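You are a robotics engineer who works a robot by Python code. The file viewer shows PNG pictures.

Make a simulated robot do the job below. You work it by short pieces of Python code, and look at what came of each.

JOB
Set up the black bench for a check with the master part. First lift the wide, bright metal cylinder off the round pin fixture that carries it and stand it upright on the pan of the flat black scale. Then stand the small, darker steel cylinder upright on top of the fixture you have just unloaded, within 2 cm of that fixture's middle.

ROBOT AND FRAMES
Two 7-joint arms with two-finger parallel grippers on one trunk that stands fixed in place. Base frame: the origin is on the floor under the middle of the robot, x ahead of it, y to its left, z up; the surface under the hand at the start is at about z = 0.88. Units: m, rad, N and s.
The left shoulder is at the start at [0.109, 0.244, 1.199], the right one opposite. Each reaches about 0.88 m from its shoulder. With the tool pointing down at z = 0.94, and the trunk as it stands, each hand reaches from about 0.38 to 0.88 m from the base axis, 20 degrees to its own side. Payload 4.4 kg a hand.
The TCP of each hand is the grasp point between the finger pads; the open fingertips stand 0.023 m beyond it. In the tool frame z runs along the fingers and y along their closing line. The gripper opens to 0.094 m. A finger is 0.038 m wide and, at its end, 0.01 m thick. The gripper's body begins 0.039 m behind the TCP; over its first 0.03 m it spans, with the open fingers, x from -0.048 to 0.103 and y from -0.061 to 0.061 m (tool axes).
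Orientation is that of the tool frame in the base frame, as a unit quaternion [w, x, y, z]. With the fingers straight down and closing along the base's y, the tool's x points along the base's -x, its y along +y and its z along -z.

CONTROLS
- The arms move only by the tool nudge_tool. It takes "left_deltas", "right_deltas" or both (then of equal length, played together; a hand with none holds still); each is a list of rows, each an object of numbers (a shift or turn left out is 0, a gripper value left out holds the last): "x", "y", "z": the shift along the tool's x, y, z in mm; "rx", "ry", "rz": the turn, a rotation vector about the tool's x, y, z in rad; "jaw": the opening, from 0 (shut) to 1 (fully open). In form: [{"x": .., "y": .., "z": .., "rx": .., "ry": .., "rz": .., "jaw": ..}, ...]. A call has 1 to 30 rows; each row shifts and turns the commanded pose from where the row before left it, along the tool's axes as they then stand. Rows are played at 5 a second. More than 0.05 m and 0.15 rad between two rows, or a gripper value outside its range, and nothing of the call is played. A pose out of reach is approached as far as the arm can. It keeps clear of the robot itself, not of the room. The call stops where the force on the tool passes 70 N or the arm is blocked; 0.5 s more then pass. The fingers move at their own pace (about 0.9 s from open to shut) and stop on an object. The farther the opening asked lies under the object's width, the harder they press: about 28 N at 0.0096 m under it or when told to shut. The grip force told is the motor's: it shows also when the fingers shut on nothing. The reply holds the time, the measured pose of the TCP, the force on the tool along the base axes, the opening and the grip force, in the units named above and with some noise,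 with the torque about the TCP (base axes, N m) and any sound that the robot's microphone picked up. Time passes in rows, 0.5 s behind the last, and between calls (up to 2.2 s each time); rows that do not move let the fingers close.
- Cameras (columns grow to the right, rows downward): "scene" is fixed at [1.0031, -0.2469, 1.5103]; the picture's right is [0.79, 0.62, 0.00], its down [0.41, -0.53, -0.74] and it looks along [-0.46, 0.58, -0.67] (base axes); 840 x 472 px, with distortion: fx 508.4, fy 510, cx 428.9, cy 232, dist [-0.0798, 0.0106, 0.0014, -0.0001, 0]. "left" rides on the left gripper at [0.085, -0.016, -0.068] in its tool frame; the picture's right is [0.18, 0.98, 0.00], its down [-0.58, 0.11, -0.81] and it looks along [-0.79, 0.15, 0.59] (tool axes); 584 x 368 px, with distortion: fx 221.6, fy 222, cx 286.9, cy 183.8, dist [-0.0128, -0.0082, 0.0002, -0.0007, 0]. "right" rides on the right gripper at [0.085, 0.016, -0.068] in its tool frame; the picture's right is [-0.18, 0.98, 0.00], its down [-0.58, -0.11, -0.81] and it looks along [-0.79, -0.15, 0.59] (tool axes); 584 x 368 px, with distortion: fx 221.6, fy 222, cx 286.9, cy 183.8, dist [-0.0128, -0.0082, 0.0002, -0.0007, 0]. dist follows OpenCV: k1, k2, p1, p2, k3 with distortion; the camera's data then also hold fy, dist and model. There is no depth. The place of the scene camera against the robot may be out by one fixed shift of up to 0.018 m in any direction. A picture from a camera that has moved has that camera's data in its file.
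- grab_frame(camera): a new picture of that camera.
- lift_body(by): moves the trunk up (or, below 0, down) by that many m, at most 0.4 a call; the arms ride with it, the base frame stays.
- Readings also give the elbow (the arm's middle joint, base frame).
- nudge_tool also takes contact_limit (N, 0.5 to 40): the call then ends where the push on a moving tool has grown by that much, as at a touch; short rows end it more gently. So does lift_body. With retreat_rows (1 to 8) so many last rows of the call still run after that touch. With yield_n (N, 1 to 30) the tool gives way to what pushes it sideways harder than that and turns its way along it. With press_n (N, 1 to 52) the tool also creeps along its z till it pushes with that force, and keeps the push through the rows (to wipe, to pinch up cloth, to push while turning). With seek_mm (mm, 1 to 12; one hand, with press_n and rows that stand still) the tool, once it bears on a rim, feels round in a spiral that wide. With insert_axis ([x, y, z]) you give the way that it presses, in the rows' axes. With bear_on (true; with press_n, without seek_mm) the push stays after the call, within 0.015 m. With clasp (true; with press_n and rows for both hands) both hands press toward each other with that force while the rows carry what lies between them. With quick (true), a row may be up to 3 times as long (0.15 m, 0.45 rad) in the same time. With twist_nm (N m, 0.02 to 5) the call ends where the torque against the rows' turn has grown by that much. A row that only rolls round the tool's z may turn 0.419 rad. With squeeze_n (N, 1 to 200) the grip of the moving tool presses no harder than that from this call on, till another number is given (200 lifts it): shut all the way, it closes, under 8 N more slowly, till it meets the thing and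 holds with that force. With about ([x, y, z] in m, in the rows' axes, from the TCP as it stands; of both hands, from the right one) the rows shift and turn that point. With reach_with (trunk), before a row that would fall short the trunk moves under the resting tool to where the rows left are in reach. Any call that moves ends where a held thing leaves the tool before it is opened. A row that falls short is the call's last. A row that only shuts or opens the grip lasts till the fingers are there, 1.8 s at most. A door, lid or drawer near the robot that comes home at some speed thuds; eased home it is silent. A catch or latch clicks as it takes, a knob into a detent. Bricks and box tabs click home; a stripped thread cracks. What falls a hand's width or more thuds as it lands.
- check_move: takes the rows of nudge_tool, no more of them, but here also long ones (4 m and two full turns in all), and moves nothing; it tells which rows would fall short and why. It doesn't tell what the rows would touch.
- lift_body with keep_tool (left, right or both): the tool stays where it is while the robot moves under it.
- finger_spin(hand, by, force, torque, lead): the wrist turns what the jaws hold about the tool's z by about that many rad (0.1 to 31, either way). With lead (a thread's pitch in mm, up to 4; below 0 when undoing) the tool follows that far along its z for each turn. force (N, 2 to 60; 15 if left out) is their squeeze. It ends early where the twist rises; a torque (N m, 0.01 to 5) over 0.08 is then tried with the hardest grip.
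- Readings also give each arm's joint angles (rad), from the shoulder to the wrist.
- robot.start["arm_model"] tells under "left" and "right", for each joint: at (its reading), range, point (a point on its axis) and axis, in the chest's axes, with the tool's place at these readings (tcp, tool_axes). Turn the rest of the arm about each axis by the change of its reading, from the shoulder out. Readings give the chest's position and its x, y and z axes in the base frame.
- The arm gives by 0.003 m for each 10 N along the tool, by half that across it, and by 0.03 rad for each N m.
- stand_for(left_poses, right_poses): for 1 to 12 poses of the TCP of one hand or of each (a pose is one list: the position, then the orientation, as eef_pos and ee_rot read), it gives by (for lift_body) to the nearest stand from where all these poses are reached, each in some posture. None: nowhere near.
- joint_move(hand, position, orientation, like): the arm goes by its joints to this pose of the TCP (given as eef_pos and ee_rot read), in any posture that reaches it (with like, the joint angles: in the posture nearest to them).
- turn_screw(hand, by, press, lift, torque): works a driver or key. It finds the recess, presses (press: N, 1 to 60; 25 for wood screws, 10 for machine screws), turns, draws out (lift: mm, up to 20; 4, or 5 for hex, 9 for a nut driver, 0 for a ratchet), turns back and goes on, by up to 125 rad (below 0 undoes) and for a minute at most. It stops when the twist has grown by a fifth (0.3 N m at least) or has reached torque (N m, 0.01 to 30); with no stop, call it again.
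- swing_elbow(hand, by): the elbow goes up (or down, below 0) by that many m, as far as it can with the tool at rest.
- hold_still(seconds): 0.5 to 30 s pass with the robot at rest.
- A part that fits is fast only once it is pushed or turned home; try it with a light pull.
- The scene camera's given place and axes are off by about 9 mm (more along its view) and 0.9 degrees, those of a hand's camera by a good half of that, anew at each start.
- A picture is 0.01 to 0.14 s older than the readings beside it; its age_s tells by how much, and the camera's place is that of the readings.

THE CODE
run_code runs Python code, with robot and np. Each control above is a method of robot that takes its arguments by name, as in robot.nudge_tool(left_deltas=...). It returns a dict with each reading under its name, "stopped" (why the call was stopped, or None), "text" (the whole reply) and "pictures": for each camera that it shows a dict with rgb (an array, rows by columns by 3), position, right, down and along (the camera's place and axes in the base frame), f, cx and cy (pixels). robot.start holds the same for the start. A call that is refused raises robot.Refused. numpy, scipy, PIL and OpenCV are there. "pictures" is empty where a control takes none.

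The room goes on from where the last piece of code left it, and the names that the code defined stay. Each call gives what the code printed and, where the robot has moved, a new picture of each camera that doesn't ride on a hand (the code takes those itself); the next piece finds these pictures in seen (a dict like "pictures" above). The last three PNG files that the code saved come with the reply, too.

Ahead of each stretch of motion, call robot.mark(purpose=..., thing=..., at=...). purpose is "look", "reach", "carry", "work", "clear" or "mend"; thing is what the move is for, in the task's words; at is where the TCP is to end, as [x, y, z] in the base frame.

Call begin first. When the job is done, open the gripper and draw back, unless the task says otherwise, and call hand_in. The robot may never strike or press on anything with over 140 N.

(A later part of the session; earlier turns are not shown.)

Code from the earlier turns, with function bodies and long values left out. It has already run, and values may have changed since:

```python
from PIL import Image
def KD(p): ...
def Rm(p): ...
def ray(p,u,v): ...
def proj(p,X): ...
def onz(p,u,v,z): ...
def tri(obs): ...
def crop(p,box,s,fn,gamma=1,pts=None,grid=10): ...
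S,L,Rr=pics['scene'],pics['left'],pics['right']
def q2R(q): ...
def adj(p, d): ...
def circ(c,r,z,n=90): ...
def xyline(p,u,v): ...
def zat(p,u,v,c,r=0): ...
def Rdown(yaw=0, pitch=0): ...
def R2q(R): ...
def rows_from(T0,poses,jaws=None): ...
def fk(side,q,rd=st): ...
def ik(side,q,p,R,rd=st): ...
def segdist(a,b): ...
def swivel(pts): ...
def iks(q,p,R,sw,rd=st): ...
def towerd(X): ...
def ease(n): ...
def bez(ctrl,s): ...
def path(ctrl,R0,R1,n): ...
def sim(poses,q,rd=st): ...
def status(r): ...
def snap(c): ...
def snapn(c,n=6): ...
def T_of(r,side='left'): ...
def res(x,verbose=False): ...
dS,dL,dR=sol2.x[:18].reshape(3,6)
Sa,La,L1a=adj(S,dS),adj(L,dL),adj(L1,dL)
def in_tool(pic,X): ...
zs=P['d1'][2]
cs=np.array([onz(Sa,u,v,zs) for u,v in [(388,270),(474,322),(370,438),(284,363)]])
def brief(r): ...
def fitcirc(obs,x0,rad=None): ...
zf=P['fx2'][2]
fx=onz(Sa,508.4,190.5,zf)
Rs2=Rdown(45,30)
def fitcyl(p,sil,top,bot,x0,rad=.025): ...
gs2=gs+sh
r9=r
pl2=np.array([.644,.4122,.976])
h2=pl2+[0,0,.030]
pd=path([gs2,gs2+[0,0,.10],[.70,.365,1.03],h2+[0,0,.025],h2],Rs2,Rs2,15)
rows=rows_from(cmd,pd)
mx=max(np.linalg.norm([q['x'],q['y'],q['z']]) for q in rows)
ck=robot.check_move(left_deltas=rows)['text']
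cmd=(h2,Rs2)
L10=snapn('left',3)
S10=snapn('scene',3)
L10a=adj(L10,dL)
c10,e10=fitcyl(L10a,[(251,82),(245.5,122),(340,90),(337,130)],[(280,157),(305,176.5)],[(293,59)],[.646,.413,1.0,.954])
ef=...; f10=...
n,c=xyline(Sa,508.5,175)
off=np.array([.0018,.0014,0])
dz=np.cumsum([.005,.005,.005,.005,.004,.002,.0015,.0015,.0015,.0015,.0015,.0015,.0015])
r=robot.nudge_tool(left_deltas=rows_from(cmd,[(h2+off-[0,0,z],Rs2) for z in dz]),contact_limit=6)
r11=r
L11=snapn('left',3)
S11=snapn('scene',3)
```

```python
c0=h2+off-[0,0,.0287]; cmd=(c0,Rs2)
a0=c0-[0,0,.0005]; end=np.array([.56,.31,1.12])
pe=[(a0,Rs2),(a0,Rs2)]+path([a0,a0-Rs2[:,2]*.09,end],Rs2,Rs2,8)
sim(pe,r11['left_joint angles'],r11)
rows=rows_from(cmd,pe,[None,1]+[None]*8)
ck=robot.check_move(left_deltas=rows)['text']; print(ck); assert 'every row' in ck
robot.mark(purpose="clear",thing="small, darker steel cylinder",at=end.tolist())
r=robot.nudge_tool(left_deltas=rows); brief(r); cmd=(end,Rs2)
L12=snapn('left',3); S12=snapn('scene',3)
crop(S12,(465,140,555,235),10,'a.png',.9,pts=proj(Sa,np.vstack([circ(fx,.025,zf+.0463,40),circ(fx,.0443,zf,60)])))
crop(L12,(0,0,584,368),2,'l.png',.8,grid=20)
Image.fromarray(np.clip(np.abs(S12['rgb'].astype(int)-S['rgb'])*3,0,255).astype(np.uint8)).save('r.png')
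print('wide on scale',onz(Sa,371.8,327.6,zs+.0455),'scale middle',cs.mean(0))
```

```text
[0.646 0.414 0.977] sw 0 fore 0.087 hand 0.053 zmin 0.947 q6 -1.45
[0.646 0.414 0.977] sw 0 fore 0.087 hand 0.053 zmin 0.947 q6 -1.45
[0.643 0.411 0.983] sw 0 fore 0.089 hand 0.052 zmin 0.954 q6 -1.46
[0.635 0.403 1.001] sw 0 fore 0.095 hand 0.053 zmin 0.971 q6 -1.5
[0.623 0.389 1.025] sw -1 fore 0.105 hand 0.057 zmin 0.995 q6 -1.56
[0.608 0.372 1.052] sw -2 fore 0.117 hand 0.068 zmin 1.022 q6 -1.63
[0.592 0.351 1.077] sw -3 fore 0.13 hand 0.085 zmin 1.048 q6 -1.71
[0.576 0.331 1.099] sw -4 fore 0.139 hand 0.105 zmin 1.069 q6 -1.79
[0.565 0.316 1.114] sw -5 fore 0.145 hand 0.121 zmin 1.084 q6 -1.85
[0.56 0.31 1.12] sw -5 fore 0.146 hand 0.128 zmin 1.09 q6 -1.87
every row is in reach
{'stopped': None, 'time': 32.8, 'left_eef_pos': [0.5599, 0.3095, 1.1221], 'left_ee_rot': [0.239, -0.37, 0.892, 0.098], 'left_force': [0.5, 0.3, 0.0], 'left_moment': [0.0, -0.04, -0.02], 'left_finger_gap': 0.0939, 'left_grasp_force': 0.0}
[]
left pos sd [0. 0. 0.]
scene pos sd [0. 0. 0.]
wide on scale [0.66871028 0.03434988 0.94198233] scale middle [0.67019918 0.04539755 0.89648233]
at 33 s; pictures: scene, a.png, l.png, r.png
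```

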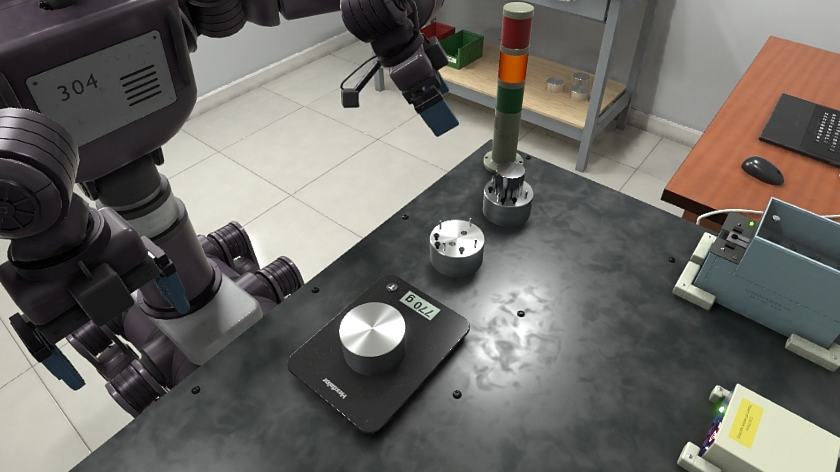

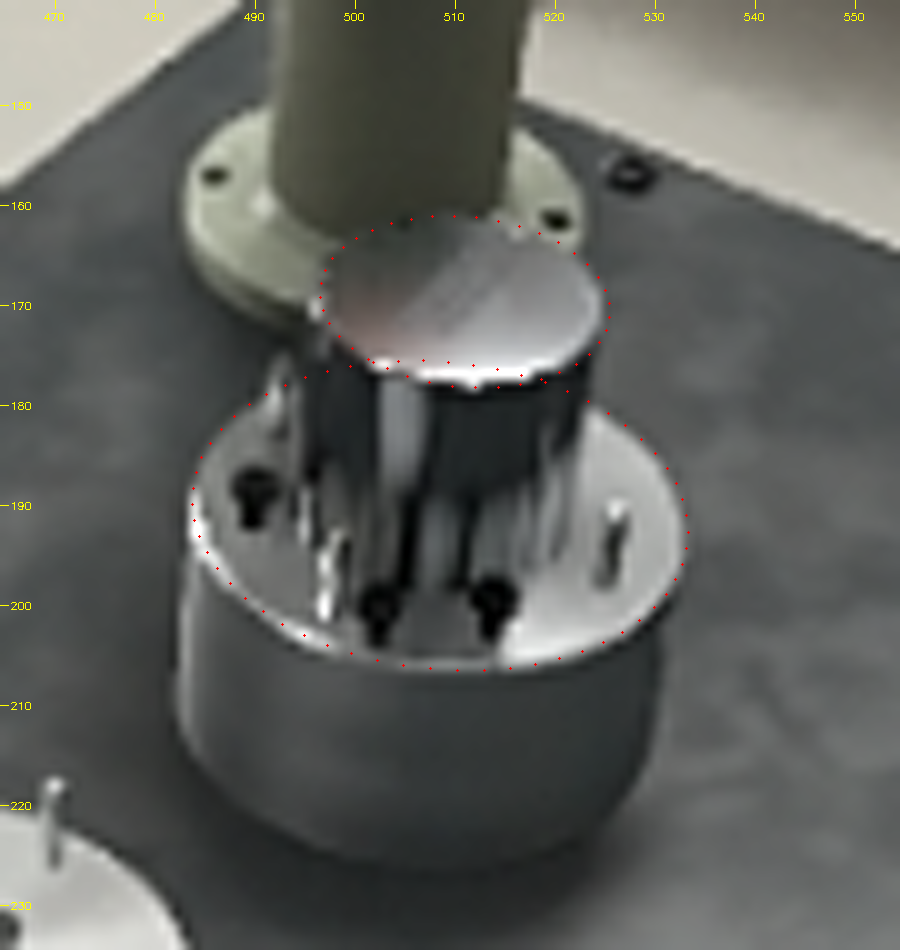

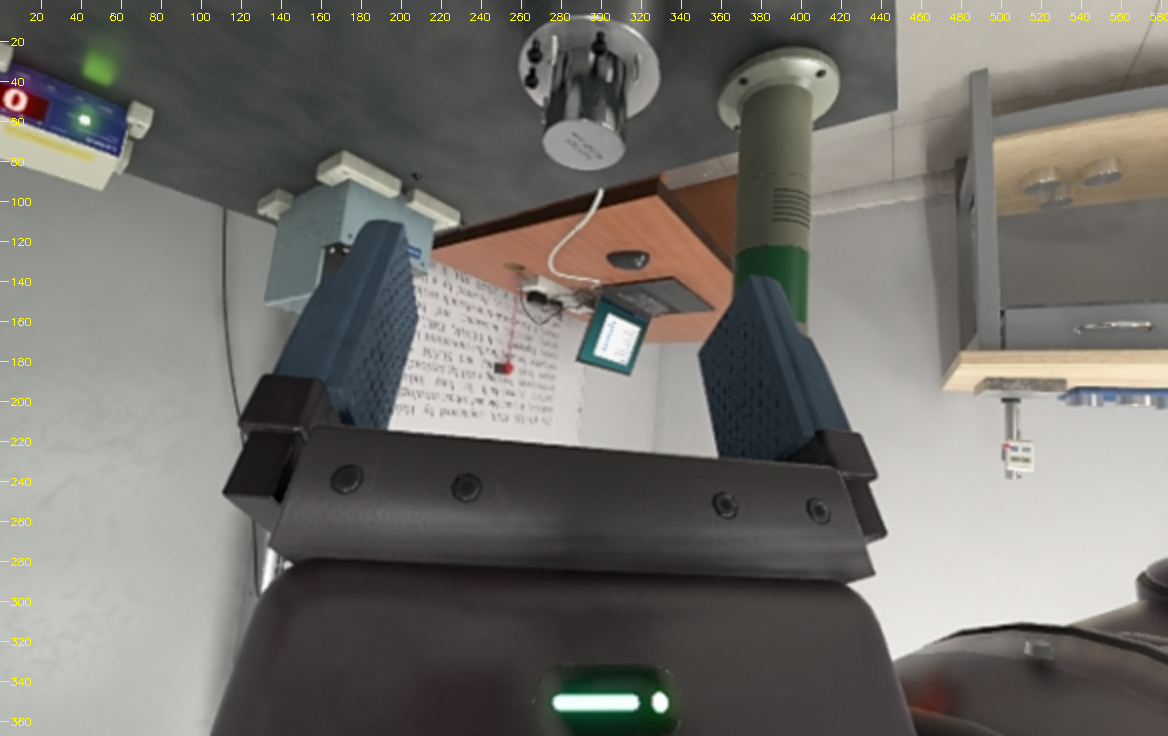

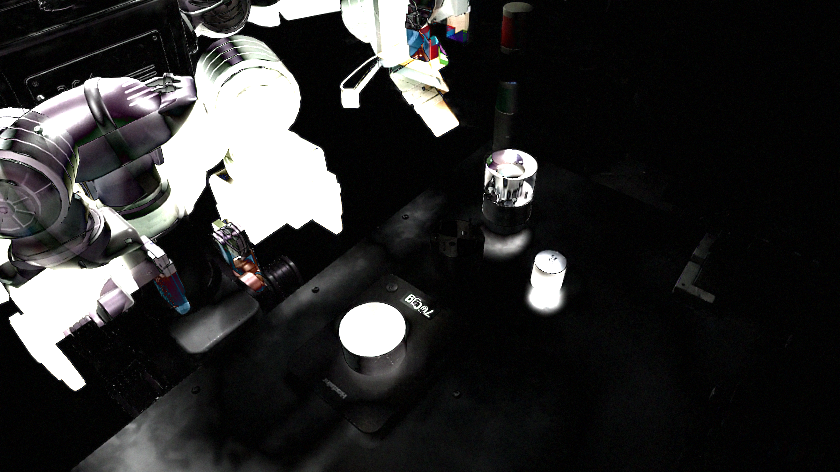

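Request:
hand_in()

```text
Handed in.
```

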